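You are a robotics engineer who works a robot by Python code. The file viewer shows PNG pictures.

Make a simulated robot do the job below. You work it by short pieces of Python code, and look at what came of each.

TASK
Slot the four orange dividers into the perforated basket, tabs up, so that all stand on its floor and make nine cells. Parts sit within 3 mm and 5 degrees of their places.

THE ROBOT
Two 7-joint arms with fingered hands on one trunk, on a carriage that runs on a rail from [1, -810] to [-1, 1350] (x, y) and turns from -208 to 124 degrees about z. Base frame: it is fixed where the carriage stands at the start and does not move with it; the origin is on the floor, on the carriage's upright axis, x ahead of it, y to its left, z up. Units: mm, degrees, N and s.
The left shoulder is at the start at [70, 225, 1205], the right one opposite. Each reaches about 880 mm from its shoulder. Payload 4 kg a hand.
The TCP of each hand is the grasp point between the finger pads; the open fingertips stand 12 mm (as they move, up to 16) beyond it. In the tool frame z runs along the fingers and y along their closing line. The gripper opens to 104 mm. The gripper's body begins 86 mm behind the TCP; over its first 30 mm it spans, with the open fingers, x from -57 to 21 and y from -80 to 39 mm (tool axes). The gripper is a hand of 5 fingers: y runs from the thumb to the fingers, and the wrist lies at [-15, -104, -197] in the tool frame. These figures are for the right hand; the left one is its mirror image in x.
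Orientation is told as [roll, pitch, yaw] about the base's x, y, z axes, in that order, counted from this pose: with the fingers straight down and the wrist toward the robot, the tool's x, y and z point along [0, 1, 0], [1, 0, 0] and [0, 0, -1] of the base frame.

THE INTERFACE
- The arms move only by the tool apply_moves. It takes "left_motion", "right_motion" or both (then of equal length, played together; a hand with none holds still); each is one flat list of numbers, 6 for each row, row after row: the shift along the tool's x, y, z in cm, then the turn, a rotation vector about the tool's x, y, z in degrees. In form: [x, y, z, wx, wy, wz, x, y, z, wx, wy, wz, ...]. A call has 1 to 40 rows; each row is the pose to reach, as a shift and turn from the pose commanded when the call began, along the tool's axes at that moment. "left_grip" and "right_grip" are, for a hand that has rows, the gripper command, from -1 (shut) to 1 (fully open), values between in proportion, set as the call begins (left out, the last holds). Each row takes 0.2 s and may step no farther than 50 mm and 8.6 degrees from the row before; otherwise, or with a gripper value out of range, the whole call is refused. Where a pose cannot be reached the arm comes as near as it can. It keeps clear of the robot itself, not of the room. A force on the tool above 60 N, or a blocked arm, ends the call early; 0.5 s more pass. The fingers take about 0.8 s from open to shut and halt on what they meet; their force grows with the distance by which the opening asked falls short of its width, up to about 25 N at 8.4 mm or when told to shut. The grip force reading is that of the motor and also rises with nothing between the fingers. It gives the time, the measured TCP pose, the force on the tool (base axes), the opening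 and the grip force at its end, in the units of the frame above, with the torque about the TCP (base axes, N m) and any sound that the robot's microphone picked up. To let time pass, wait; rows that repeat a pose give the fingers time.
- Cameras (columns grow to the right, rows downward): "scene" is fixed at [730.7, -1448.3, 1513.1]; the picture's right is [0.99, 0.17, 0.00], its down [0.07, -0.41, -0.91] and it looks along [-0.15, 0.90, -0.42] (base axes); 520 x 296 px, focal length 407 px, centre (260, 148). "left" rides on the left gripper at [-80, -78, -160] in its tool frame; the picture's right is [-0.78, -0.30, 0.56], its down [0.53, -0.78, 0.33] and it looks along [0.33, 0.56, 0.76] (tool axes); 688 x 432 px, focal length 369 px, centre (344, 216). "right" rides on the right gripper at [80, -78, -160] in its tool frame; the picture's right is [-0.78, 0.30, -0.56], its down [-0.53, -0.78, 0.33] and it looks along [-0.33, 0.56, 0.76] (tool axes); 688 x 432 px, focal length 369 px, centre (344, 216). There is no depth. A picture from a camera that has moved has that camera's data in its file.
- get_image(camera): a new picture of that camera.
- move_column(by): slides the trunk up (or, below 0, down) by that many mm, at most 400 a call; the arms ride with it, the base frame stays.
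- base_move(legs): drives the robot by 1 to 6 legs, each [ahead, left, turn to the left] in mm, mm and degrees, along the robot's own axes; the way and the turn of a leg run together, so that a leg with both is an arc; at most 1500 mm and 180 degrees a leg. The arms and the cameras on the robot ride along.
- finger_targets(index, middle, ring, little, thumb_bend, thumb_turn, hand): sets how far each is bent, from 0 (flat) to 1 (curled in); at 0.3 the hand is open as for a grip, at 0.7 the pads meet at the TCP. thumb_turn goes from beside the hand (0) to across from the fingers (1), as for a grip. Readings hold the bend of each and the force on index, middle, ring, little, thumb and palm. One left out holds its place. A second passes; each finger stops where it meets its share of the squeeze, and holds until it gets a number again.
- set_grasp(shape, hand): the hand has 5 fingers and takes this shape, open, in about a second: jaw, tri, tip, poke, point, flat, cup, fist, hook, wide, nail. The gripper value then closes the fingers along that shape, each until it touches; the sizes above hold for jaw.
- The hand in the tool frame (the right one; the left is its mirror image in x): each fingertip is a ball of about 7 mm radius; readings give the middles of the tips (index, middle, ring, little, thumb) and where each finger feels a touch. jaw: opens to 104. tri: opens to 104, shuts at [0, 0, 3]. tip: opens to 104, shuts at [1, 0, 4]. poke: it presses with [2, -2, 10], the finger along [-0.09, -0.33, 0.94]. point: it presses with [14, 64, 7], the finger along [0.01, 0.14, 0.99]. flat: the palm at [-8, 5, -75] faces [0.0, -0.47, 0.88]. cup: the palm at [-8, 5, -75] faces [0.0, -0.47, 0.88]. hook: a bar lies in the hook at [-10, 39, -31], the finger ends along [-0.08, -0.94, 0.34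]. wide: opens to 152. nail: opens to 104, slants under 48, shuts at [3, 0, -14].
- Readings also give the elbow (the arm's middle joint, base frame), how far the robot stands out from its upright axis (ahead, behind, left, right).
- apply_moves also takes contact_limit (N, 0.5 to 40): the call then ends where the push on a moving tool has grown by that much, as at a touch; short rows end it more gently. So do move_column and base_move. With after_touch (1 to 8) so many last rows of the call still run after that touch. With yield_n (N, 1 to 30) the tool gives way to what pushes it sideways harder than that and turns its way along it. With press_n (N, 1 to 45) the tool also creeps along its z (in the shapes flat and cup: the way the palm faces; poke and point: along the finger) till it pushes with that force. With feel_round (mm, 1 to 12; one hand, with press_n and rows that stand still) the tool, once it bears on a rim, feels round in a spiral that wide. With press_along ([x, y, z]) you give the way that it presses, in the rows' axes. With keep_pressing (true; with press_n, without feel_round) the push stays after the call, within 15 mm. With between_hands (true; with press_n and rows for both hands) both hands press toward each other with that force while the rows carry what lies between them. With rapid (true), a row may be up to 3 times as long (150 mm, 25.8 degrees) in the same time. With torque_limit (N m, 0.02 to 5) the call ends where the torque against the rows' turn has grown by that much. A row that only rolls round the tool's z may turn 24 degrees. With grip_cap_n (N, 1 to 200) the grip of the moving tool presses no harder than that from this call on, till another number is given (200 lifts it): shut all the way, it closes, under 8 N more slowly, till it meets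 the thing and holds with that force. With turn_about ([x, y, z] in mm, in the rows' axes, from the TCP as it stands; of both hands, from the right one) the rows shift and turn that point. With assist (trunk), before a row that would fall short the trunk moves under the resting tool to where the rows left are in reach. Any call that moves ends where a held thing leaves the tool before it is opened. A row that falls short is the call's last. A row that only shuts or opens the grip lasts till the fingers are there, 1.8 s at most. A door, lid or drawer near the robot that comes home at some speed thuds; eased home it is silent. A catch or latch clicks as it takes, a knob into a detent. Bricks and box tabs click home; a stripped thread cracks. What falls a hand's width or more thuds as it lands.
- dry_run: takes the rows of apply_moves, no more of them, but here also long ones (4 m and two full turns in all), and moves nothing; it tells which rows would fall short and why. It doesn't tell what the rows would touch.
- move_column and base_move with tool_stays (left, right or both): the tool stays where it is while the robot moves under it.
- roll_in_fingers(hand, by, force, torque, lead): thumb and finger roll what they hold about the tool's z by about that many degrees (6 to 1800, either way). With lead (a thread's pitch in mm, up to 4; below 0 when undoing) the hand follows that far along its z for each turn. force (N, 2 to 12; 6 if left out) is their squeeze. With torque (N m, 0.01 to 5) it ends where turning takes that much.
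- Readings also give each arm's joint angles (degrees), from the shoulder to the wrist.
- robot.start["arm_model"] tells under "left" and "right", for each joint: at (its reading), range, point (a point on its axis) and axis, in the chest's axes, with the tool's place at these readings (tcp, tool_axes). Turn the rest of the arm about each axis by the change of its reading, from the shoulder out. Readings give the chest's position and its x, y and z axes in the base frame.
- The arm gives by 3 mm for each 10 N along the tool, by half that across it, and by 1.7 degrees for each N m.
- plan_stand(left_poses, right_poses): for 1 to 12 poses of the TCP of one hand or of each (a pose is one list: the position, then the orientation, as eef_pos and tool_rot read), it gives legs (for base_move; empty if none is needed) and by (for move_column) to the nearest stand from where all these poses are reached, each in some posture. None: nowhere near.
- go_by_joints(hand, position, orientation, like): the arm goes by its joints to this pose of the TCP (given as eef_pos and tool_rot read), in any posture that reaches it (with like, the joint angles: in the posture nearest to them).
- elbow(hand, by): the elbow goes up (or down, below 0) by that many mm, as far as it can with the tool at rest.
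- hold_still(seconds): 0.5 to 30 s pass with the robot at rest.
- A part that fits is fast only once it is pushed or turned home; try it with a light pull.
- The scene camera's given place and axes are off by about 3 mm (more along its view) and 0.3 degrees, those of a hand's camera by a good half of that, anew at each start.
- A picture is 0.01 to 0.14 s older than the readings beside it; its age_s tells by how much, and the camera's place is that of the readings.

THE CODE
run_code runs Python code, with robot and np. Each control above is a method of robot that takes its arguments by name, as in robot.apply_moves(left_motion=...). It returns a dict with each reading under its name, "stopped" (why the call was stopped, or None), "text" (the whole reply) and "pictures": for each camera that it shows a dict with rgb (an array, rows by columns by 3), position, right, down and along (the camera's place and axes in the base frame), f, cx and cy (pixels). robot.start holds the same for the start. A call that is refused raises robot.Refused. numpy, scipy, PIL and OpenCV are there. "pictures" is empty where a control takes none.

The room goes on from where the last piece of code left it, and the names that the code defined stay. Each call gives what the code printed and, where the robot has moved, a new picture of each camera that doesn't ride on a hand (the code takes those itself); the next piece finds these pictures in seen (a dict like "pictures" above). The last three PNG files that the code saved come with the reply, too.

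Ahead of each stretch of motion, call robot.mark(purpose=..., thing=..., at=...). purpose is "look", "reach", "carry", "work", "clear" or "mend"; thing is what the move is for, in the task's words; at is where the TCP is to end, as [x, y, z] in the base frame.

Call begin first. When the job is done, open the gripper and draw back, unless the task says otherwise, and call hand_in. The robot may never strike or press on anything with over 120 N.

Request:
begin()

```text
The code runs in /workdir/runs/start0.
time_s: 0.0
left_eef_pos: [623.9, -42.5, 1160.6]
left_tool_rot: [0.0, 0.1, 0.0]
left_force: [-0.4, 0.0, 0.6]
left_moment: [0.02, -0.03, 0.02]
left_grip_width: 103.6
left_grasp_force: 0.0
left_shape: jaw
left_bend: [0.3, 0.3, 0.3, 0.3, 0.3, 0.97]
left_finger forces: [0.0, 0.1, 0.0, 0.0, 0.0, 0.0]
left_fingertips: [[-5.9, 57.9, 3.7], [11.3, 58.6, 3.9], [27.6, 59.4, -0.4], [42.8, 57.4, -19.4], [-1.1, -58.9, 2.7]]
left_joint angles: [88.2, 4.2, -59.5, 78.3, 45.5, -102.8, 58.0]
left_elbow: [413.7, 234.3, 1205.4]
right_eef_pos: [294.4, -428.9, 1097.5]
right_tool_rot: [0.0, -0.1, -0.1]
right_force: [0.1, -0.1, 1.1]
right_moment: [0.02, -0.01, 0.01]
right_grip_width: 103.4
right_grasp_force: 0.0
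right_shape: jaw
right_bend: [0.3, 0.3, 0.3, 0.3, 0.3, 0.97]
right_finger forces: [0.0, 0.1, 0.0, 0.1, 0.1, 0.0]
right_fingertips: [[5.8, 57.7, 3.0], [-11.1, 59.1, 4.6], [-28.2, 58.9, 0.2], [-43.1, 57.1, -18.3], [0.1, -59.3, 2.5]]
right_joint angles: [-22.7, 55.7, 71.5, 139.7, 84.5, -107.2, 17.3]
right_elbow: [7.4, -516.3, 1038.6]
trunk travel left (down, up): [-700.0, 240.0]
robot x, y, heading: [3.4, -0.2, 0.1]
stands out: [700.0, 228.0, 1570.0, 1030.0]
chest position: [-0.5, -0.6, 1204.3]
chest axes: [[1.0, 0.0, 0.0], [0.0, 1.0, 0.0], [0.0, 0.0, 1.0]]
at 0 s; pictures: scene
```

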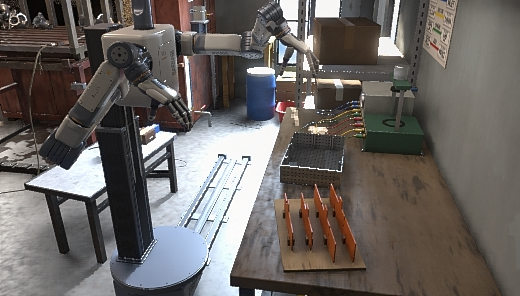

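```python
import numpy as np, cv2
from PIL import Image
print(robot.start.keys())
def save(p,name,scale=1,crop=None):
    im=Image.fromarray(np.asarray(p['rgb']).astype('uint8'))
    if crop: im=im.crop(crop)
    if scale!=1: im=im.resize((int(im.width*scale),int(im.height*scale)),Image.BICUBIC)
    im.save(name)
P={}
for c in ['scene','left','right']:
    r=robot.get_image(camera=c)
    P[c]=r['pictures'][c]
    print({k:v for k,v in P[c].items() if k!='rgb'})
save(P['scene'],'s.png',5,(240,110,420,290))
save(P['left'],'l.png',1.5)
save(P['right'],'r.png',1.5)
print(robot.start['arm_model'])
```

```text
dict_keys(['stopped', 'text', 'time_s', 'left_eef_pos', 'left_tool_rot', 'left_force', 'left_moment', 'left_grip_width', 'left_grasp_force', 'left_shape', 'left_bend', 'left_finger forces', 'left_fingertips', 'left_joint angles', 'left_elbow', 'right_eef_pos', 'right_tool_rot', 'right_force', 'right_moment', 'right_grip_width', 'right_grasp_force', 'right_shape', 'right_bend', 'right_finger forces', 'right_fingertips', 'right_joint angles', 'right_elbow', 'trunk travel left (down, up)', 'robot x, y, heading', 'stands out', 'chest position', 'chest axes', 'pictures', 'arm_model'])
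{'position': array([  730.7, -1448.3,  1513.1]), 'right': array([0.9859, 0.1675, 0.    ]), 'down': array([ 0.0697, -0.4102, -0.9093]), 'along': array([-0.1523,  0.8965, -0.416 ]), 'f': 406.6, 'cx': 260.0, 'cy': 148.0, 'age_s': 0.109}
{'position': array([ 545.6, -122.1, 1320.3]), 'right': array([-0.2955, -0.7768, -0.556 ]), 'down': array([-0.778 ,  0.5334, -0.3317]), 'along': array([ 0.5543,  0.3346, -0.7621]), 'f': 368.7, 'cx': 344.0, 'cy': 216.0, 'age_s': 0.111}
{'position': array([ 216.7, -350.8, 1255.6]), 'right': array([ 0.2956, -0.7764,  0.5566]), 'down': array([-0.7771, -0.5342, -0.3327]), 'along': array([ 0.5557, -0.3342, -0.7612]), 'f': 368.7, 'cx': 344.0, 'cy': 216.0, 'age_s': 0.109}
{'left': {'at': [88.21, 4.19, -59.52, 78.29, 45.47, -102.84, 58.02], 'range': [[-66.0, 170.0], [-23.0, 147.0], [-147.0, 147.0], [2.0, 144.0], [-164.0, 164.0], [-115.0, 115.0], [-172.0, 172.0]], 'point': [[70.0, 155.0, 0.0], [70.0, 225.0, 0.0], [171.6, 232.4, -3.2], [410.5, 232.6, -0.5], [458.3, 152.9, 46.8], [519.1, -27.1, 153.0], [552.1, -27.0, 109.1]], 'axis': [[0.0, -1.0, 0.0], [0.0313, 0.0, 0.9995], [-0.9968, -0.073, 0.0312], [0.0101, -0.5058, -0.8626], [-0.2794, 0.8269, -0.4881], [-0.6774, -0.53, -0.5101], [-0.6014, -0.0003, 0.799]], 'slides': [False, False, False, False, False, False, False], 'tcp': [623.4, -42.0, -44.3], 'tool_axes': [[-0.0006, 1.0, -0.0001], [1.0, 0.0006, -0.0005], [-0.0005, -0.0001, -1.0]]}, 'right': {'at': [-22.68, 55.67, 71.47, 139.73, 84.48, -107.18, 17.31], 'range': [[-66.0, 170.0], [-23.0, 147.0], [-147.0, 147.0], [2.0, 144.0], [-164.0, 164.0], [-115.0, 115.0], [-172.0, 172.0]], 'point': [[70.0, -155.0, 0.0], [70.0, -225.0, 0.0], [47.8, -309.2, -53.1], [7.9, -516.5, -164.9], [70.6, -506.2, -82.1], [190.4, -444.3, 88.6], [223.5, -444.3, 44.7]], 'axis':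 [[0.0, -1.0, 0.0], [-0.9227, 0.0, 0.3856], [-0.2175, -0.8258, -0.5204], [-0.7736, -0.1793, 0.6077], [0.5506, 0.2845, 0.7848], [0.2377, -0.9547, 0.1793], [0.6019, -0.0001, -0.7985]], 'slides': [False, False, False, False, False, False, False], 'tcp': [294.9, -429.3, -108.6], 'tool_axes': [[-0.0001, 1.0, -0.0001], [1.0, 0.0001, 0.0001], [0.0001, -0.0001, -1.0]]}}
at 0 s; pictures: s.png, l.png, r.png
```

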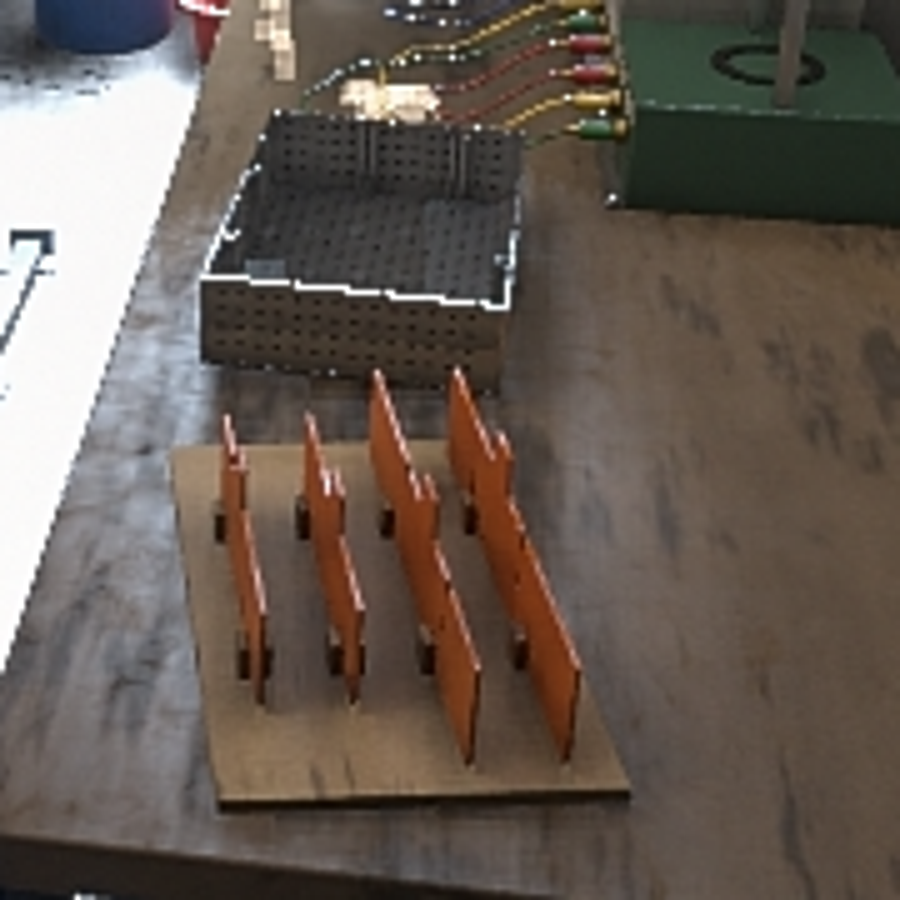

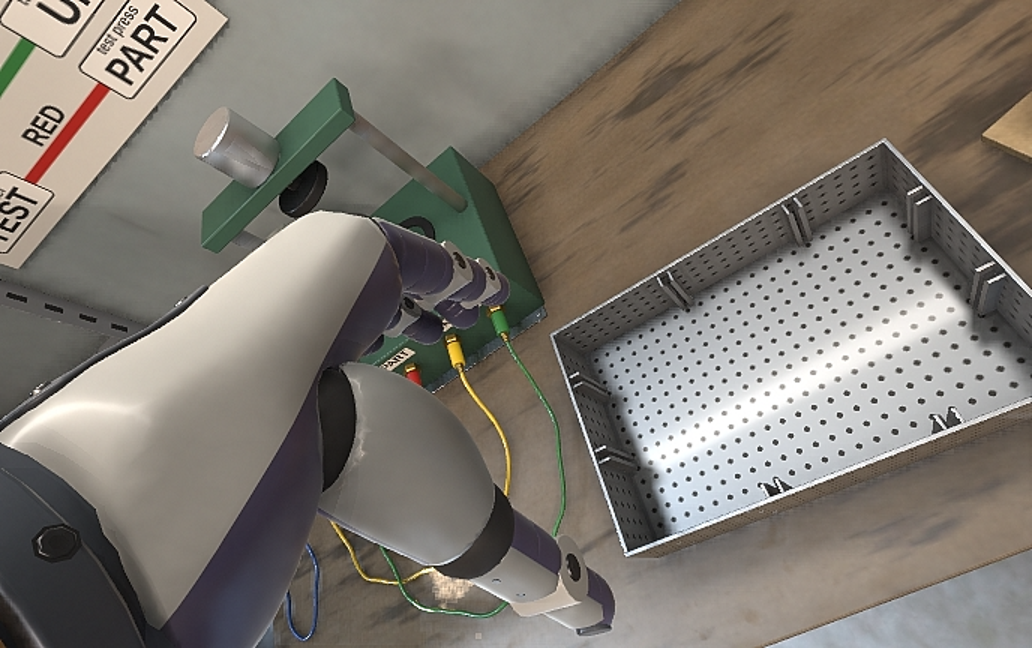

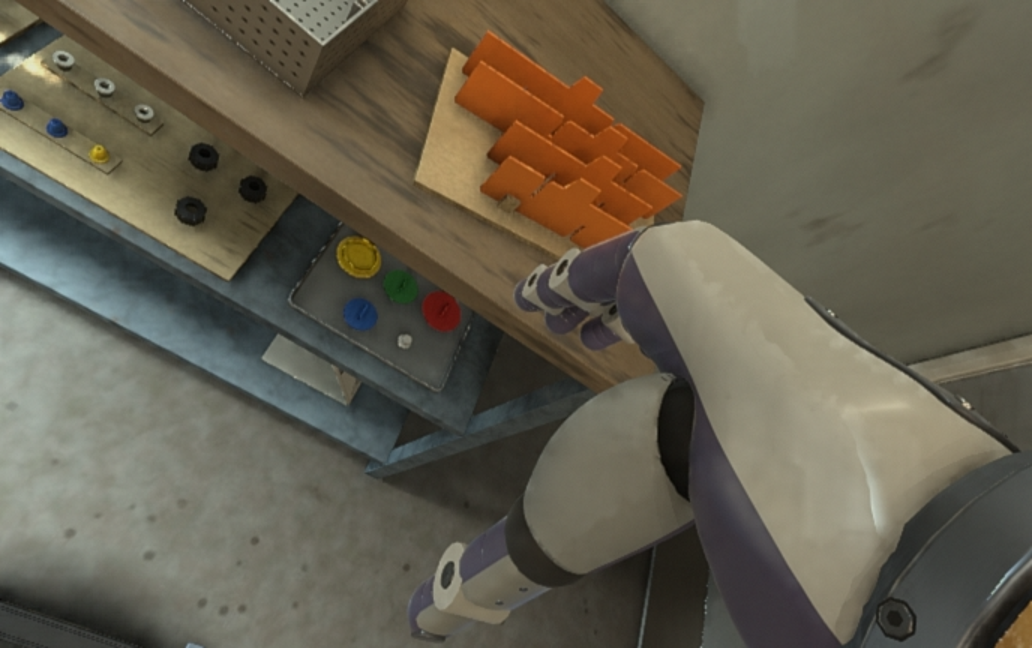

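```python
save(P['right'],'r.png',6,(270,10,470,180))
save(P['left'],'l.png',3.5,(355,80,688,385))
save(P['scene'],'s.png',2.5)
```

```text
at 0 s; pictures: r.png, l.png, s.png
```

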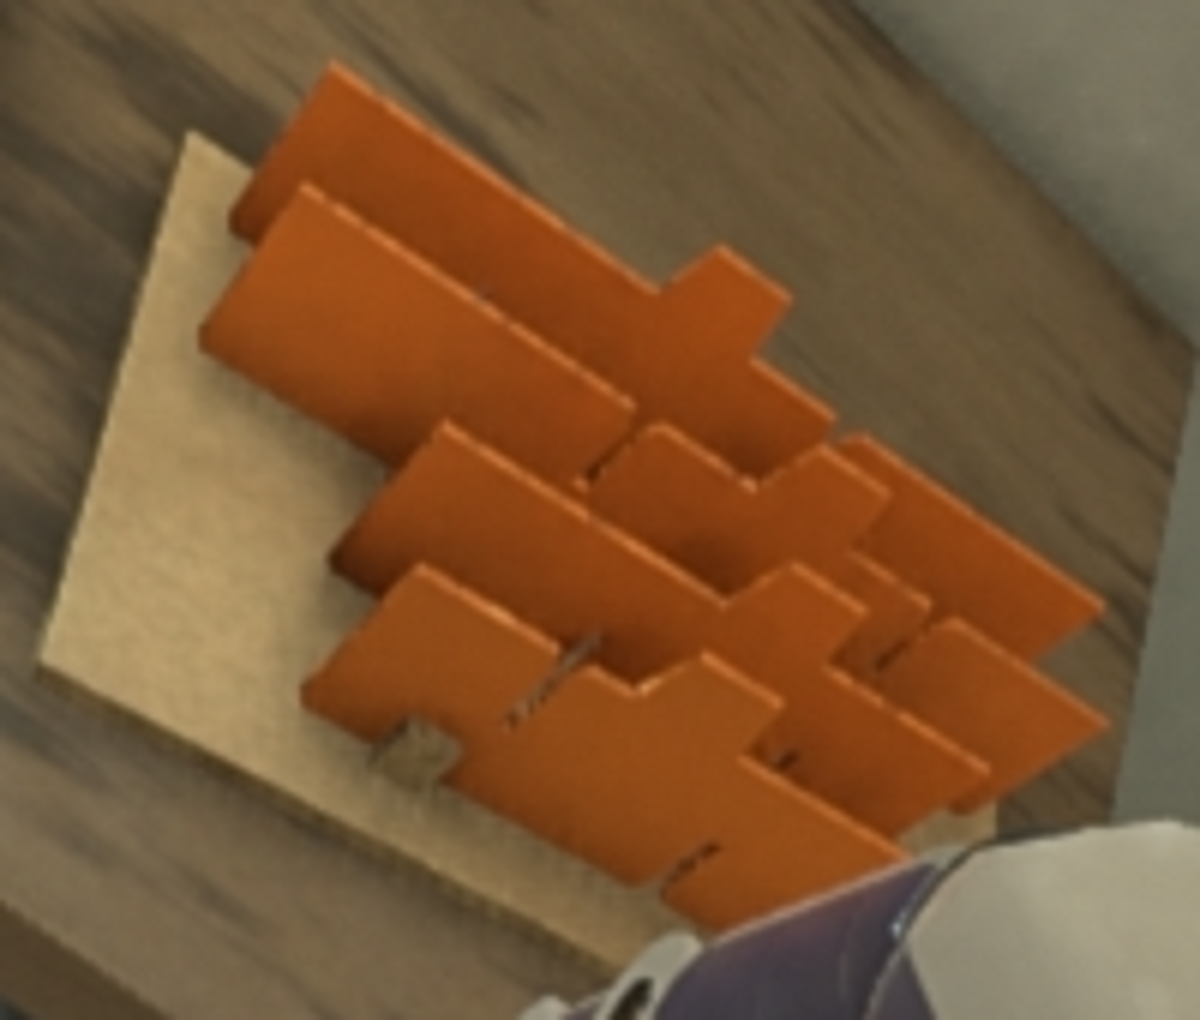

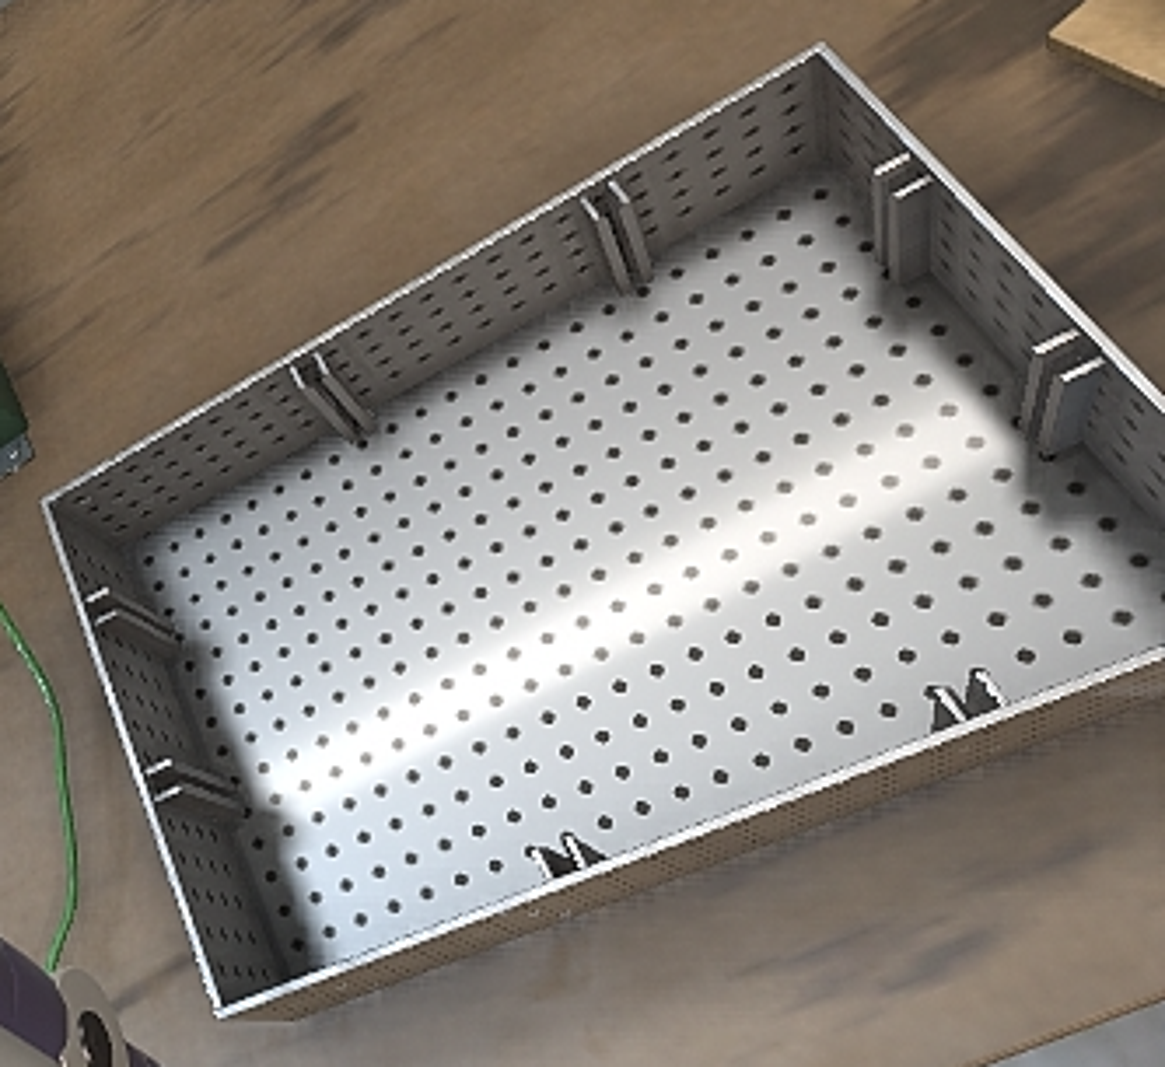

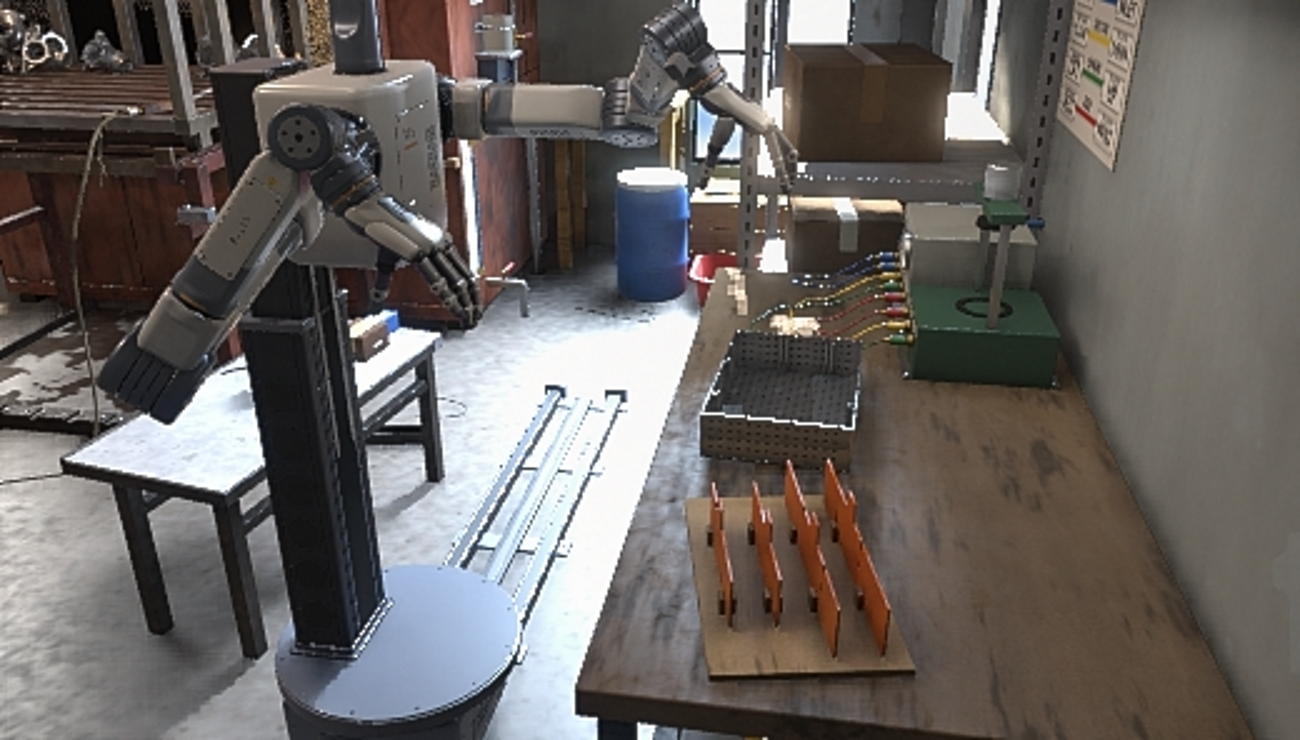

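```python
def ray(p,u,v):
    d=np.array(p['along'])+np.array(p['right'])*(u-p['cx'])/p['f']+np.array(p['down'])*(v-p['cy'])/p['f']
    return np.array(p['position'],float),d/np.linalg.norm(d)
def proj(p,X):
    X=np.atleast_2d(X)-p['position']
    z=X@p['along']
    return np.stack([p['cx']+p['f']*(X@p['right'])/z,p['cy']+p['f']*(X@p['down'])/z],-1)
def tri(*rs):
    A=np.zeros((3,3));b=np.zeros(3)
    for o,d in rs:
        M=np.eye(3)-np.outer(d,d);A+=M;b+=M@o
    X=np.linalg.solve(A,b)
    return X.round(1),[round(float(np.linalg.norm(np.cross(X-o,d))),1) for o,d in rs]
def onz(r,z):
    o,d=r;return o+d*(z-o[2])/d[2]
def onplane(r,p0,n):
    o,d=r;return o+d*((np.array(p0)-o)@n)/(d@n)
L=lambda x,y:ray(P['left'],355+x/3.5,80+y/3.5)
S=lambda x,y:ray(P['scene'],240+x/5,110+y/5)
R=lambda x,y:ray(P['right'],270+x/6,10+y/6)
R15=lambda x,y:ray(P['right'],x/1.5,y/1.5)
print('A',tri(L(42,499),S(523,133)))
print('B',tri(L(822,43),S(510,307)))
print('C',tri(L(218,1017),S(275,115)))
print('D',tri(R15(327,42),S(201,275)))
print('Dbot',tri(R15(303,95),S(201,360)))
print('board near +y',tri(R(40,660),S(168,448)))
print('board far +y',tri(R(189,130),L(1048,38)))
print('D4 +y top',tri(R(333,62),S(457,368)))
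print('D3 +y top',tri(R(303,184),S(377,370)))
print('D2 +y top',tri(R(445,422),S(309,414)))
print('D1 +y top',tri(R(421,563),S(226,414)))
print('D4 -y top',tri(R(1105,605),S(579,670)))
print('D3 -y top',tri(R(1110,722),S(479,670)))
print('D2 -y top',tri(R(990,770),S(363,610)))
print('D4 tab',tri(R(722,246),S(500,432)),tri(R(793,297),S(510,452)))
```

```text
A (array([813.1,  30.2, 903. ]), [3.4, 3.4])
B (array([ 796.8, -269.6,  904.5]), [0.4, 0.4])
C (array([617.2,  47.7, 895.1]), [0.4, 0.4])
D (array([ 596.6, -260.1,  905.9]), [0.5, 0.5])
Dbot (array([ 596.9, -258. ,  839.6]), [0.8, 0.8])
board near +y (array([ 591.1, -378.8,  843.8]), [0.8, 0.8])
board far +y (array([ 790. , -336.8,  840.6]), [0.1, 0.1])
D4 +y top (array([ 763.4, -357.3,  904.9]), [0.6, 0.6])
D3 +y top (array([ 715.9, -367.4,  904.7]), [0.7, 0.7])
D2 +y top (array([ 679.5, -426.4,  905.2]), [0.6, 0.6])
D1 +y top (array([ 632. , -436.4,  906.2]), [0.9, 0.9])
D4 -y top (array([ 823.3, -640.5,  905.6]), [0.4, 0.4])
D3 -y top (array([ 776.1, -650.8,  906.7]), [1.1, 1.1])
D2 -y top (array([ 719.4, -611.9,  905.8]), [1.4, 1.4])
D4 tab (array([ 786. , -467. ,  928.2]), [0.8, 0.8]) (array([ 790.4, -491.4,  929.9]), [1.7, 1.7])
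at 0 s; pictures: none, as the robot has not moved
```

```python
def rect(p,o,ex,ey,xr,yr,s,grid=10,name=None,lab=2):
    # image cols along ex, rows along -ey
    xs=np.arange(xr[0],xr[1],1/s)+.5/s; ys=np.arange(yr[1],yr[0],-1/s)-.5/s
    X,Y=np.meshgrid(xs,ys)
    W=np.array(o)+X[...,None]*np.array(ex)+Y[...,None]*np.array(ey)
    uv=proj(p,W.reshape(-1,3)).reshape(X.shape+(2,))-.5
    im=cv2.remap(np.asarray(p['rgb']).astype('uint8'),uv[...,0].astype('f4'),uv[...,1].astype('f4'),cv2.INTER_CUBIC)
    im=np.ascontiguousarray(im)
    if grid:
        for g in np.arange(np.ceil(xr[0]/grid)*grid,xr[1],grid):
            c=int((g-xr[0])*s); cv2.line(im,(c,0),(c,8),(0,255,255),1); cv2.line(im,(c,im.shape[0]-8),(c,im.shape[0]),(0,255,255),1)
            if round(g/grid)%lab==0: cv2.putText(im,'%d'%g,(c-10,20),0,.4,(0,255,255),1)
        for g in np.arange(np.ceil(yr[0]/grid)*grid,yr[1],grid):
            c=int((yr[1]-g)*s); cv2.line(im,(0,c),(8,c),(0,255,255),1);cv2.line(im,(im.shape[1]-8,c),(im.shape[1],c),(0,255,255),1)
            if round(g/grid)%lab==0: cv2.putText(im,'%d'%g,(10,c+4),0,.4,(0,255,255),1)
    if name: Image.fromarray(im).save(name)
    return im
for z in (900,905):
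  print(z,[onz(r,z).round(1) for r in (L(42,499),L(822,43),L(218,1017),R15(327,42))])
rect(P['left'],[0,0,905],[0,-1,0],[1,0,0],(-70,290),(580,840),3.5,name='a.png')
e=np.array([60,-283.3,0]);e=e/np.linalg.norm(e);print(np.degrees(np.arctan2(e[0],-e[1])))
ims=[]
for o in ([763.4,-357.3,0],[715.9,-367.4,0],[679.5-e[0]*50,-426.4-e[1]*50,0],[632-e[0]*50,-436.4-e[1]*50,0]):
    ims.append(rect(P['right'],o,e,[0,0,1],(-10,310),(835,940),3.5))
Image.fromarray(np.vstack(ims)).save('b.png')
```

```text
900 [array([818.9,  32.7, 900. ]), array([ 800. , -271.2,  900. ]), array([616. ,  45.7, 900. ]), array([ 603.8, -258.2,  900. ])]
905 [array([815.7,  30.9, 905. ]), array([ 797. , -269.4,  905. ]), array([615.1,  43.7, 905. ]), array([ 598.3, -259.5,  905. ])]
11.957950570038555
at 0 s; pictures: a.png, b.png
```

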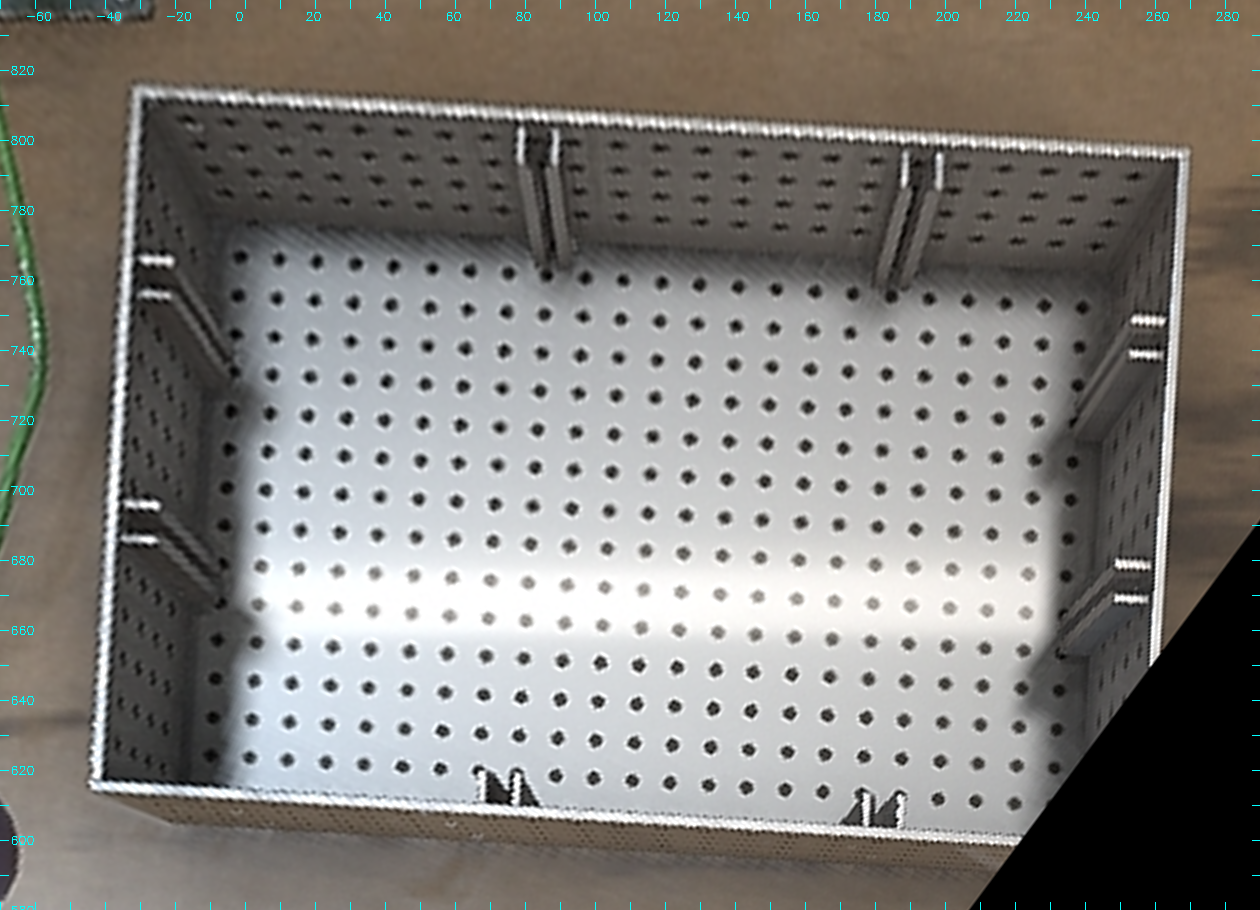

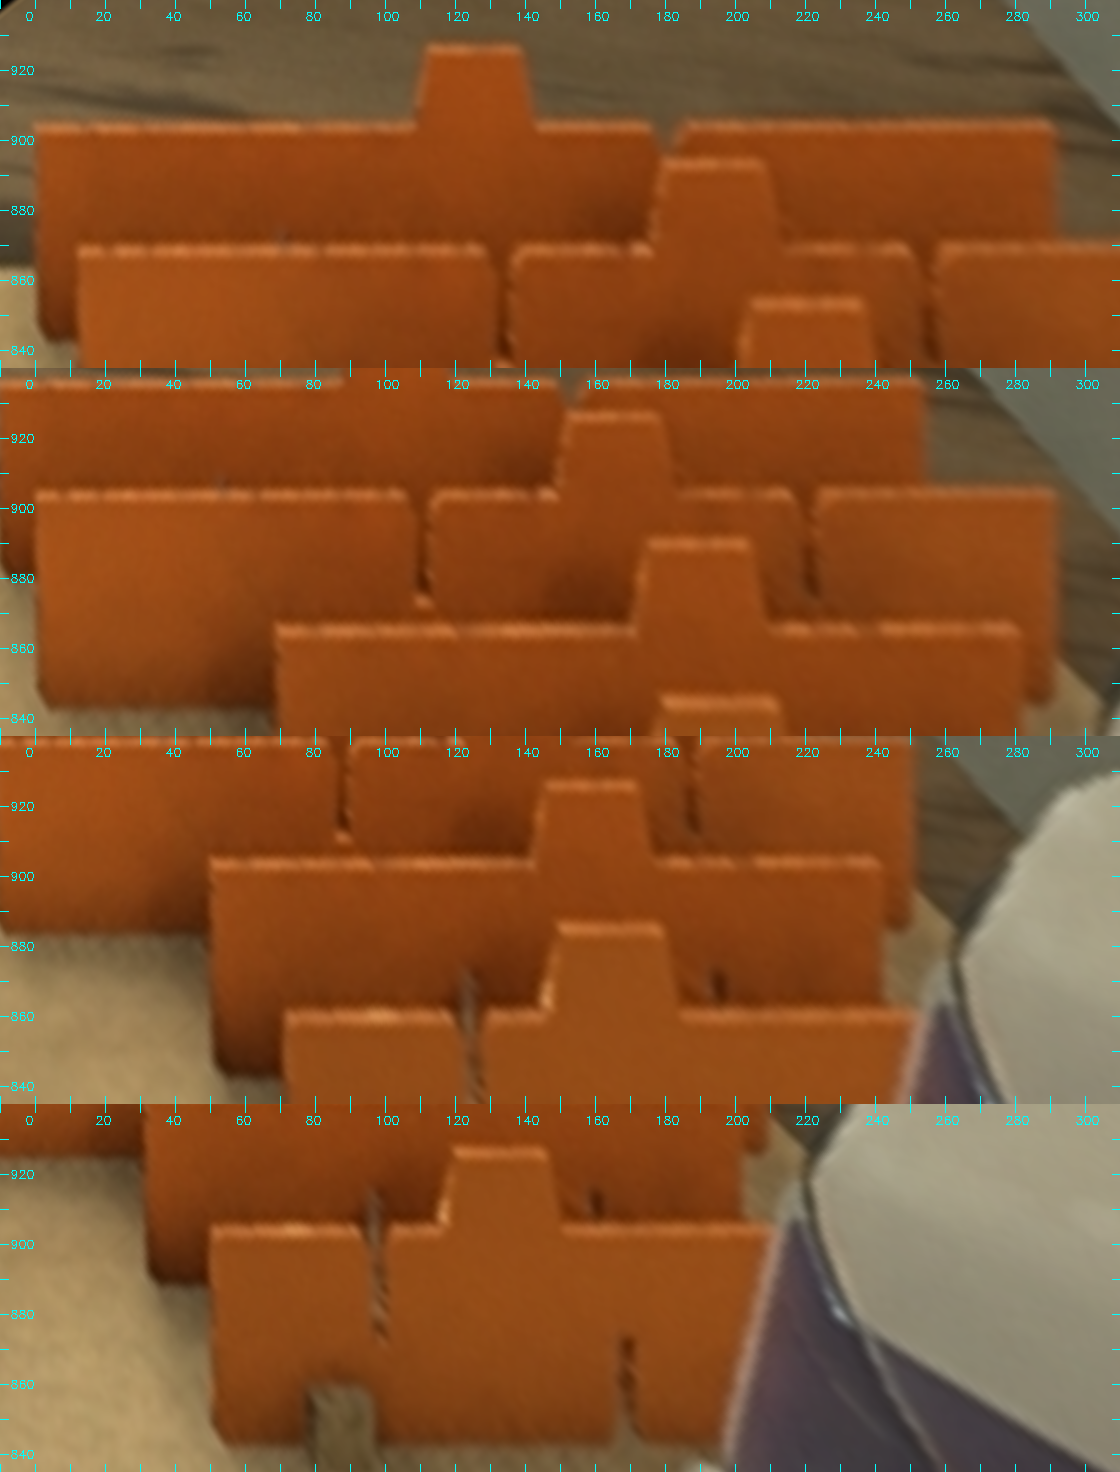

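```python
from scipy.spatial.transform import Rotation as Ro
from scipy.optimize import least_squares
AM=robot.start['arm_model']
R0=np.array([[0,1,0],[1,0,0],[0,0,-1.]]).T
def Rof(rpy): return Ro.from_euler('xyz',rpy,degrees=True).as_matrix()@R0
def rpyof(Rm): return Ro.from_matrix(Rm@R0.T).as_euler('xyz',degrees=True)
def fk(h,q,pts=False):
    m=AM[h];Rm=np.eye(3);t=np.zeros(3);P_=[]
    for i in range(7):
        a=np.array(m['axis'][i]);a/=np.linalg.norm(a);p=np.array(m['point'][i])
        P_.append(Rm@p+t)
        r=Ro.from_rotvec(a*np.radians(q[i]-m['at'][i])).as_matrix()
        t=t+Rm@(p-r@p);Rm=Rm@r
    T=np.array(m['tool_axes']).T
    if pts: return Rm@np.array(m['tcp'])+t,Rm@T,P_
    return Rm@np.array(m['tcp'])+t,Rm@T
def Rz(a): return Ro.from_euler('z',a,degrees=True).as_matrix()
def ik(h,pos,Rm,st,q0,w=0.0):
    # st=(y,heading,chestz)
    Rb=Rz(st[1]);pl=Rb.T@(np.array(pos)-np.array([0,st[0],st[2]]));Rl=Rb.T@Rm
    rg=np.array(AM[h]['range']);mid=rg.mean(1);half=(rg[:,1]-rg[:,0])/2
    def f(q):
        p,Rq=fk(h,q)
        return np.r_[p-pl,Ro.from_matrix(Rq@Rl.T).as_rotvec()*300,w*((q-mid)/half)**4,0.002*(q-q0)]
    r=least_squares(f,np.clip(q0,rg[:,0]+.1,rg[:,1]-.1),bounds=(rg[:,0],rg[:,1]))
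    return r.x,np.linalg.norm(r.fun[:6])
rng=np.random.default_rng(0)
def ikall(h,pos,Rm,st,n=8):
    rg=np.array(AM[h]['range']);out=[]
    for i in range(n):
        q,er=ik(h,pos,Rm,st,rng.uniform(rg[:,0],rg[:,1]),w=1.0)
        if not any(np.abs(q-o[0]).max()<10 for o in out): out.append((q,er))
    return sorted(out,key=lambda o:o[1])
np.set_printoptions(suppress=True,precision=1,linewidth=160)
for st in [(-140,72,1100),(-140,72,1150),(-140,72,1200),(-140,72,1250),(-250,72,1150),(-200,60,1150)]:
    print(st,[(q.round(0),round(e_,1)) for q,e_ in ikall('right',[752,-136,912],Rof([0,0,176.5]),st)[:3]])
print(robot.plan_stand(right_poses=[[752,-136,912,0,0,176.5],[752,-136,985,0,0,176.5]]))
```

```text
(-140, 72, 1100) [(array([126.,  54., 119.,  47.,  26., 107.,  -7.]), np.float64(0.0)), (array([ -57.,  117.,  -42.,   29., -164., -115., -172.]), np.float64(36.0)), (array([ 123.,   63.,  138.,   29., -164., -115., -172.]), np.float64(36.1))]
(-140, 72, 1150) [(array([114.,  54., 121.,  46.,  34., 104., -10.]), np.float64(0.0)), (array([-29., 108., -32.,  46., -20., 101.,  15.]), np.float64(0.0)), (array([   5.,   96.,  -31.,   46.,  130., -109., -152.]), np.float64(0.0))]
(-140, 72, 1200) [(array([ 59.,  90., -83.,  43., -56., 107.,  27.]), np.float64(0.0)), (array([100.,  54., 124.,  43.,  46., 104., -12.]), np.float64(0.0)), (array([  90.,   51.,  114.,   43., -119., -109.,  163.]), np.float64(0.0))]
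(-140, 72, 1250) [(array([ 56.,  85., -91.,  38., -50., 102.,  21.]), np.float64(0.0)), (array([ 43.,  85., -73.,  38., -53., 103.,  22.]), np.float64(0.0)), (array([ 83.,  54., 125.,  38.,  59., 105., -13.]), np.float64(0.0))]
(-250, 72, 1150) [(array([  89.,   79., -100.,   39.,  120., -113., -142.]), np.float64(0.0)), (array([-56., 114.,  -1.,  39., -16., 103.,  24.]), np.float64(0.0)), (array([  95.,   41.,  107.,   44., -112., -115.,  172.]), np.float64(7.7))]
(-200, 60, 1150) [(array([  95.,   65., -114.,   35.,  -53.,  112.,   34.]), np.float64(0.0)), (array([ 99.,  35., 125.,  35.,  52., 112.,   0.]), np.float64(0.0)), (array([  91.,   65., -105.,   35.,  123., -113., -144.]), np.float64(0.0))]
{'stopped': None, 'text': 'legs: None\nby: None', 'legs': None, 'by': None, 'pictures': {}}
at 0 s; pictures: scene
```

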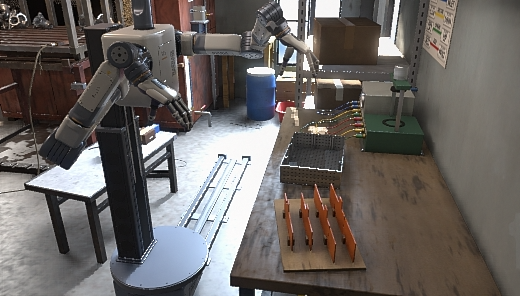

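```python
from scipy.spatial.transform import Slerp
last=robot.start
def pose(r=None,h='right'):
    r=r or last
    return np.array(r[h+'_eef_pos'],float),Rof(r[h+'_tool_rot'])
def rows_for(p0,Rm0,poses):
    out=[]
    for p,Rm in poses:
        out+=list(Rm0.T@(np.array(p)-p0)/10)+list(Ro.from_matrix(Rm0.T@Rm).as_rotvec(degrees=True))
    return [float(round(x,4)) for x in out]
def emu(st,p,yaw):
    Rb=Rz(st[1]);return Rb.T@(np.array(p,float)-[0,st[0],0])+[0,0,1204.3-st[2]],Rb.T@Rof([0,0,yaw])
pk={3:(750,-529),1:(649,-518),4:(789,-480),2:(702,-533)}
pl={3:(681,-132,-3.5),1:(713,-189,-93.5),4:(752,-136,176.5),2:(720,-79,86.5)}
def seq(st,ks):
    W=[]
    for k in ks:
        a=pk[k];b=pl[k]
        mid=((a[0]+b[0])/2-30,(a[1]+b[1])/2,1010)
        W+=[emu(st,(*a,980),12),emu(st,(*a,920),12),emu(st,(*a,1010),12),emu(st,mid,(12+b[2])/2),emu(st,(*b[:2],1000),b[2]),emu(st,(*b[:2],915),b[2]),emu(st,(*b[:2],980),b[2]),emu(st,mid,(12+b[2])/2)]
    return W
p0,Rm0=pose()
for st in [(-250,35,1204),(-200,55,1204),(-200,72,1204),(-140,72,1204)]:
    W=seq(st,[3,1,4,2])
    try:
        r=robot.dry_run(right_motion=rows_for(p0,Rm0,W))
        print(st,r['text'],'\n')
    except Exception as ex: print(st,ex)
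```

```text
(-250, 35, 1204) row 29 goes too far
(-200, 55, 1204) row 29 goes too far
(-200, 72, 1204) row 28 goes too far
(-140, 72, 1204) row 28 goes too far
at 0 s; pictures: scene
```

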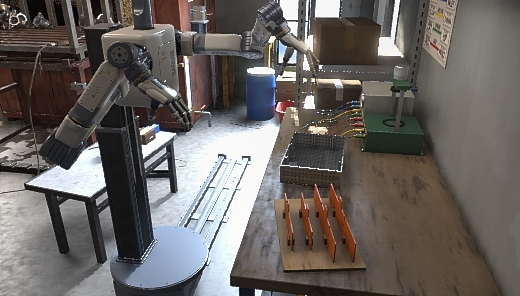

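```python
for st in [(-250,35,1204),(-200,55,1204),(-200,72,1204),(-140,72,1204)]:
  for ks in ([3,1],[4,2]):
    W=seq(st,ks)
    try:
        r=robot.dry_run(right_motion=rows_for(p0,Rm0,W))
        print(st,ks,r['text'],'\n')
    except Exception as ex: print(st,ex)
print(r.keys())
```

```text
(-250, 35, 1204) [3, 1] every row is in reach
right fingertips at the last pose, as now bent (base frame): [[494.0, -513.0, 1006.0], [478.0, -518.0, 1005.0], [462.0, -522.0, 1009.0], [447.0, -524.0, 1028.0], [460.0, -401.0, 1007.0]] 

(-250, 35, 1204) [4, 2] right hand would fall short: row 5, 6, 7, 8 (row 5: joint 6 at its end (1 is at the shoulder); short by 78.0 mm and 37.0 degrees; another posture of the arm reaches the last pose; with assist the robot looks for a place from which the rows are in reach)
right fingertips at the last pose, as now bent (base frame): [[581.0, -416.0, 1006.0], [586.0, -433.0, 1005.0], [590.0, -449.0, 1009.0], [592.0, -464.0, 1028.0], [469.0, -451.0, 1007.0]] 

(-200, 55, 1204) [3, 1] right hand would fall short: row 13 (row 13: joint 1, 6 at its end (1 is at the shoulder); short by 117.0 mm and 35.0 degrees; another posture of the arm reaches the last pose; with assist the robot looks for a place from which the rows are in reach)
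right fingertips at the last pose, as now bent (base frame): [[249.0, -680.0, 1006.0], [232.0, -679.0, 1005.0], [215.0, -678.0, 1009.0], [200.0, -674.0, 1028.0], [254.0, -563.0, 1007.0]] 

(-200, 55, 1204) [4, 2] every row is in reach
right fingertips at the last pose, as now bent (base frame): [[363.0, -619.0, 1006.0], [362.0, -636.0, 1005.0], [360.0, -653.0, 1009.0], [357.0, -667.0, 1028.0], [246.0, -613.0, 1007.0]] 

(-200, 72, 1204) [3, 1] right hand would fall short: row 13, 14, 15, 16 (row 13: joint 1, 6 at its end (1 is at the shoulder); short by 134.0 mm and 41.0 degrees; another posture of the arm reaches the last pose; with assist the robot looks for a place from which the rows are in reach)
right fingertips at the last pose, as now bent (base frame): [[39.0, -723.0, 1007.0], [23.0, -718.0, 1006.0], [7.0, -711.0, 1010.0], [-6.0, -703.0, 1029.0], [79.0, -613.0, 1008.0]] 

(-200, 72, 1204) [4, 2] right hand would fall short: row 5 (row 5: joint 1, 6 at its end (1 is at the shoulder); short by 34.0 mm and 16.0 degrees; another posture of the arm reaches the last pose; with assist the robot looks for a place from which the rows are in reach)
right fingertips at the last pose, as now bent (base frame): [[166.0, -698.0, 1006.0], [161.0, -714.0, 1005.0], [154.0, -730.0, 1009.0], [147.0, -743.0, 1028.0], [56.0, -658.0, 1008.0]] 

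(-140, 72, 1204) [3, 1] right hand would fall short: row 13, 14, 15, 16 (row 13: joint 1, 6 at its end (1 is at the shoulder); short by 112.0 mm and 34.0 degrees; another posture of the arm reaches the last pose; with assist the robot looks for a place from which the rows are in reach)
right fingertips at the last pose, as now bent (base frame): [[-18.0, -742.0, 1007.0], [-34.0, -736.0, 1006.0], [-50.0, -730.0, 1010.0], [-63.0, -722.0, 1029.0], [22.0, -632.0, 1008.0]] 

(-140, 72, 1204) [4, 2] right hand would fall short: row 5, 6, 7, 8 (row 5: joint 1, 6 at its end (1 is at the shoulder); short by 91.0 mm and 44.0 degrees; another posture of the arm reaches the last pose; with assist the robot looks for a place from which the rows are in reach)
right fingertips at the last pose, as now bent (base frame): [[109.0, -717.0, 1007.0], [104.0, -733.0, 1006.0], [97.0, -748.0, 1010.0], [90.0, -761.0, 1029.0], [-1.0, -677.0, 1008.0]] 

dict_keys(['stopped', 'text', 'right hand would fall short', 'right fingertips at the last pose, as now bent (base frame)', 'pictures'])
at 0 s; pictures: scene
```

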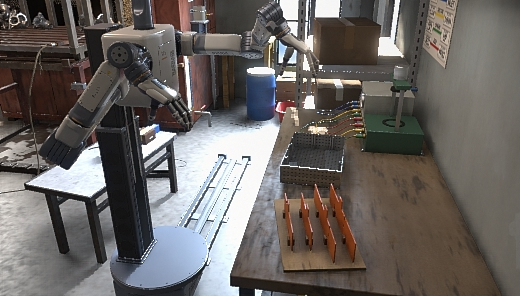

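```python
import time
t0=time.time()
def test(st,ks):
    r=robot.dry_run(right_motion=rows_for(p0,Rm0,seq(st,ks)))
    t=r['text'].split('\n')[0]
    return 'OK' if t.startswith('every') else t[t.find('(row'):].split('; another')[0].replace('(1 is at the shoulder)','').replace('at its end','')[:60]
for cz in (1204,):
  for y in (-300,-250,-200,-150):
    for hd in (42,50,58):
        st=(y,hd,cz)
        print(st,test(st,[3,1]),'|',test(st,[4,2]))
print(time.time()-t0)
```

```text
(-300, 42, 1204) OK | (row 5: joint 6  ; short by 67.0 mm and 32.0 degrees
(-300, 50, 1204) (row 14: joint 1, 2  ; short by 29.0 mm and 0.0 degrees | (row 5: joint 6  ; short by 40.0 mm and 19.0 degrees
(-300, 58, 1204) (row 13: joint 1, 6  ; short by 134.0 mm and 41.0 degrees | (row 5: joint 6  ; short by 16.0 mm and 8.0 degrees
(-250, 42, 1204) OK | (row 5: joint 6  ; short by 51.0 mm and 24.0 degrees
(-250, 50, 1204) OK | (row 5: joint 6  ; short by 23.0 mm and 11.0 degrees
(-250, 58, 1204) (row 13: joint 1, 6  ; short by 138.0 mm and 42.0 degrees | OK
(-200, 42, 1204) OK | (row 5: joint 6  ; short by 38.0 mm and 18.0 degrees
(-200, 50, 1204) OK | (row 5: joint 3, 6  ; short by 5.0 mm and 2.0 degrees
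(-200, 58, 1204) (row 13: joint 1, 6  ; short by 126.0 mm and 38.0 degrees | OK
(-150, 42, 1204) OK | (row 5: joint 6  ; short by 26.0 mm and 12.0 degrees
(-150, 50, 1204) OK | OK
(-150, 58, 1204) (row 13: joint 1, 6  ; short by 114.0 mm and 34.0 degrees | (row 6: joint 1, 5  ; short by 43.0 mm and 0.0 degrees
15.254693746566772
at 0 s; pictures: scene
```

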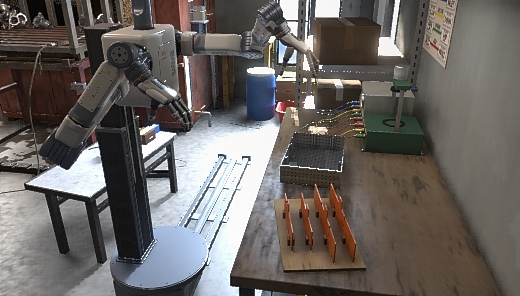

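```python
print(test((-220,35,1204),[3,1]),test((-200,35,1204),[3,1]),test((-240,35,1204),[3,1]))
LOG=[('start',robot.start,P)]
def snap(tag,cams=('scene','left','right')):
    global last
    Q={}
    for c in cams:
        r=robot.get_image(camera=c);Q[c]=r['pictures'][c]
    LOG.append((tag,last,Q));return Q
def show(r,h='right'):
    global last
    last=r
    print('stopped:',r['stopped'],'t',r['time_s'])
    for k in ('eef_pos','tool_rot','force','moment','grip_width','grasp_force','finger forces','fingertips','joint angles','elbow'):
        print(' ',k,r.get(h+'_'+k))
    print('  base',r.get('robot x, y, heading'),r.get('chest position'))
    for k in r:
        if 'sound' in k or 'heard' in k: print(k,r[k])
robot.mark(purpose='reach',thing='long orange divider with both slots up',at=[487,-403,1097])
r=robot.base_move(legs=[[-67,-213,35]])
show(r);print(r['text'])
Q=snap('stand1')
save(Q['right'],'r.png',1.7);save(Q['left'],'l.png',1.7)
```

```text
OK OK OK
stopped: None t 2.2
  eef_pos [488.2, -400.2, 1097.3]
  tool_rot [-0.1, 0.0, 35.3]
  force [0.1, -0.3, 0.4]
  moment [-0.01, -0.03, -0.01]
  grip_width 103.4
  grasp_force 0.0
  finger forces [0.1, 0.1, 0.0, 0.0, 0.0, 0.0]
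  fingertips [[5.8, 57.7, 3.0], [-11.1, 59.1, 4.6], [-28.2, 58.9, 0.2], [-43.1, 57.1, -18.3], [0.1, -59.3, 2.5]]
  joint angles [-22.7, 55.7, 71.5, 139.7, 84.5, -107.2, 17.3]
  elbow [308.6, -635.9, 1038.4]
  base [1.7, -219.1, 35.3] [-0.1, -220.2, 1205.1]
time_s: 2.2
left_eef_pos: [533.3, 106.7, 1160.7]
left_tool_rot: [0.1, 0.0, 35.4]
left_force: [0.8, -0.8, 0.3]
left_moment: [-0.02, 0.03, 0.01]
left_grip_width: 103.6
left_grasp_force: 0.1
left_shape: jaw
left_bend: [0.3, 0.3, 0.3, 0.3, 0.3, 0.97]
left_finger forces: [0.0, 0.1, 0.1, 0.0, 0.1, 0.0]
left_fingertips: [[-5.9, 57.9, 3.7], [11.3, 58.6, 3.9], [27.6, 59.4, -0.4], [42.8, 57.4, -19.4], [-1.1, -58.9, 2.7]]
left_joint angles: [88.2, 4.2, -59.5, 78.3, 45.5, -102.8, 58.0]
left_elbow: [201.4, 206.1, 1204.2]
right_eef_pos: [488.2, -400.2, 1097.3]
right_tool_rot: [-0.1, 0.0, 35.3]
right_force: [0.1, -0.3, 0.4]
right_moment: [-0.01, -0.03, -0.01]
right_grip_width: 103.4
right_grasp_force: 0.0
right_shape: jaw
right_bend: [0.3, 0.3, 0.3, 0.3, 0.3, 0.97]
right_finger forces: [0.1, 0.1, 0.0, 0.0, 0.0, 0.0]
right_fingertips: [[5.8, 57.7, 3.0], [-11.1, 59.1, 4.6], [-28.2, 58.9, 0.2], [-43.1, 57.1, -18.3], [0.1, -59.3, 2.5]]
right_joint angles: [-22.7, 55.7, 71.5, 139.7, 84.5, -107.2, 17.3]
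right_elbow: [308.6, -635.9, 1038.4]
trunk travel left (down, up): [-700.0, 240.0]
robot x, y, heading: [1.7, -219.1, 35.3]
stands out: [1136.0, 571.0, 1535.0, 734.0]
chest position: [-0.1, -220.2, 1205.1]
chest axes: [[0.8159, 0.5781, -0.0001], [-0.5781, 0.8159, -0.0007], [-0.0003, 0.0006, 1.0]]
at 2 s; pictures: scene, r.png, l.png
```

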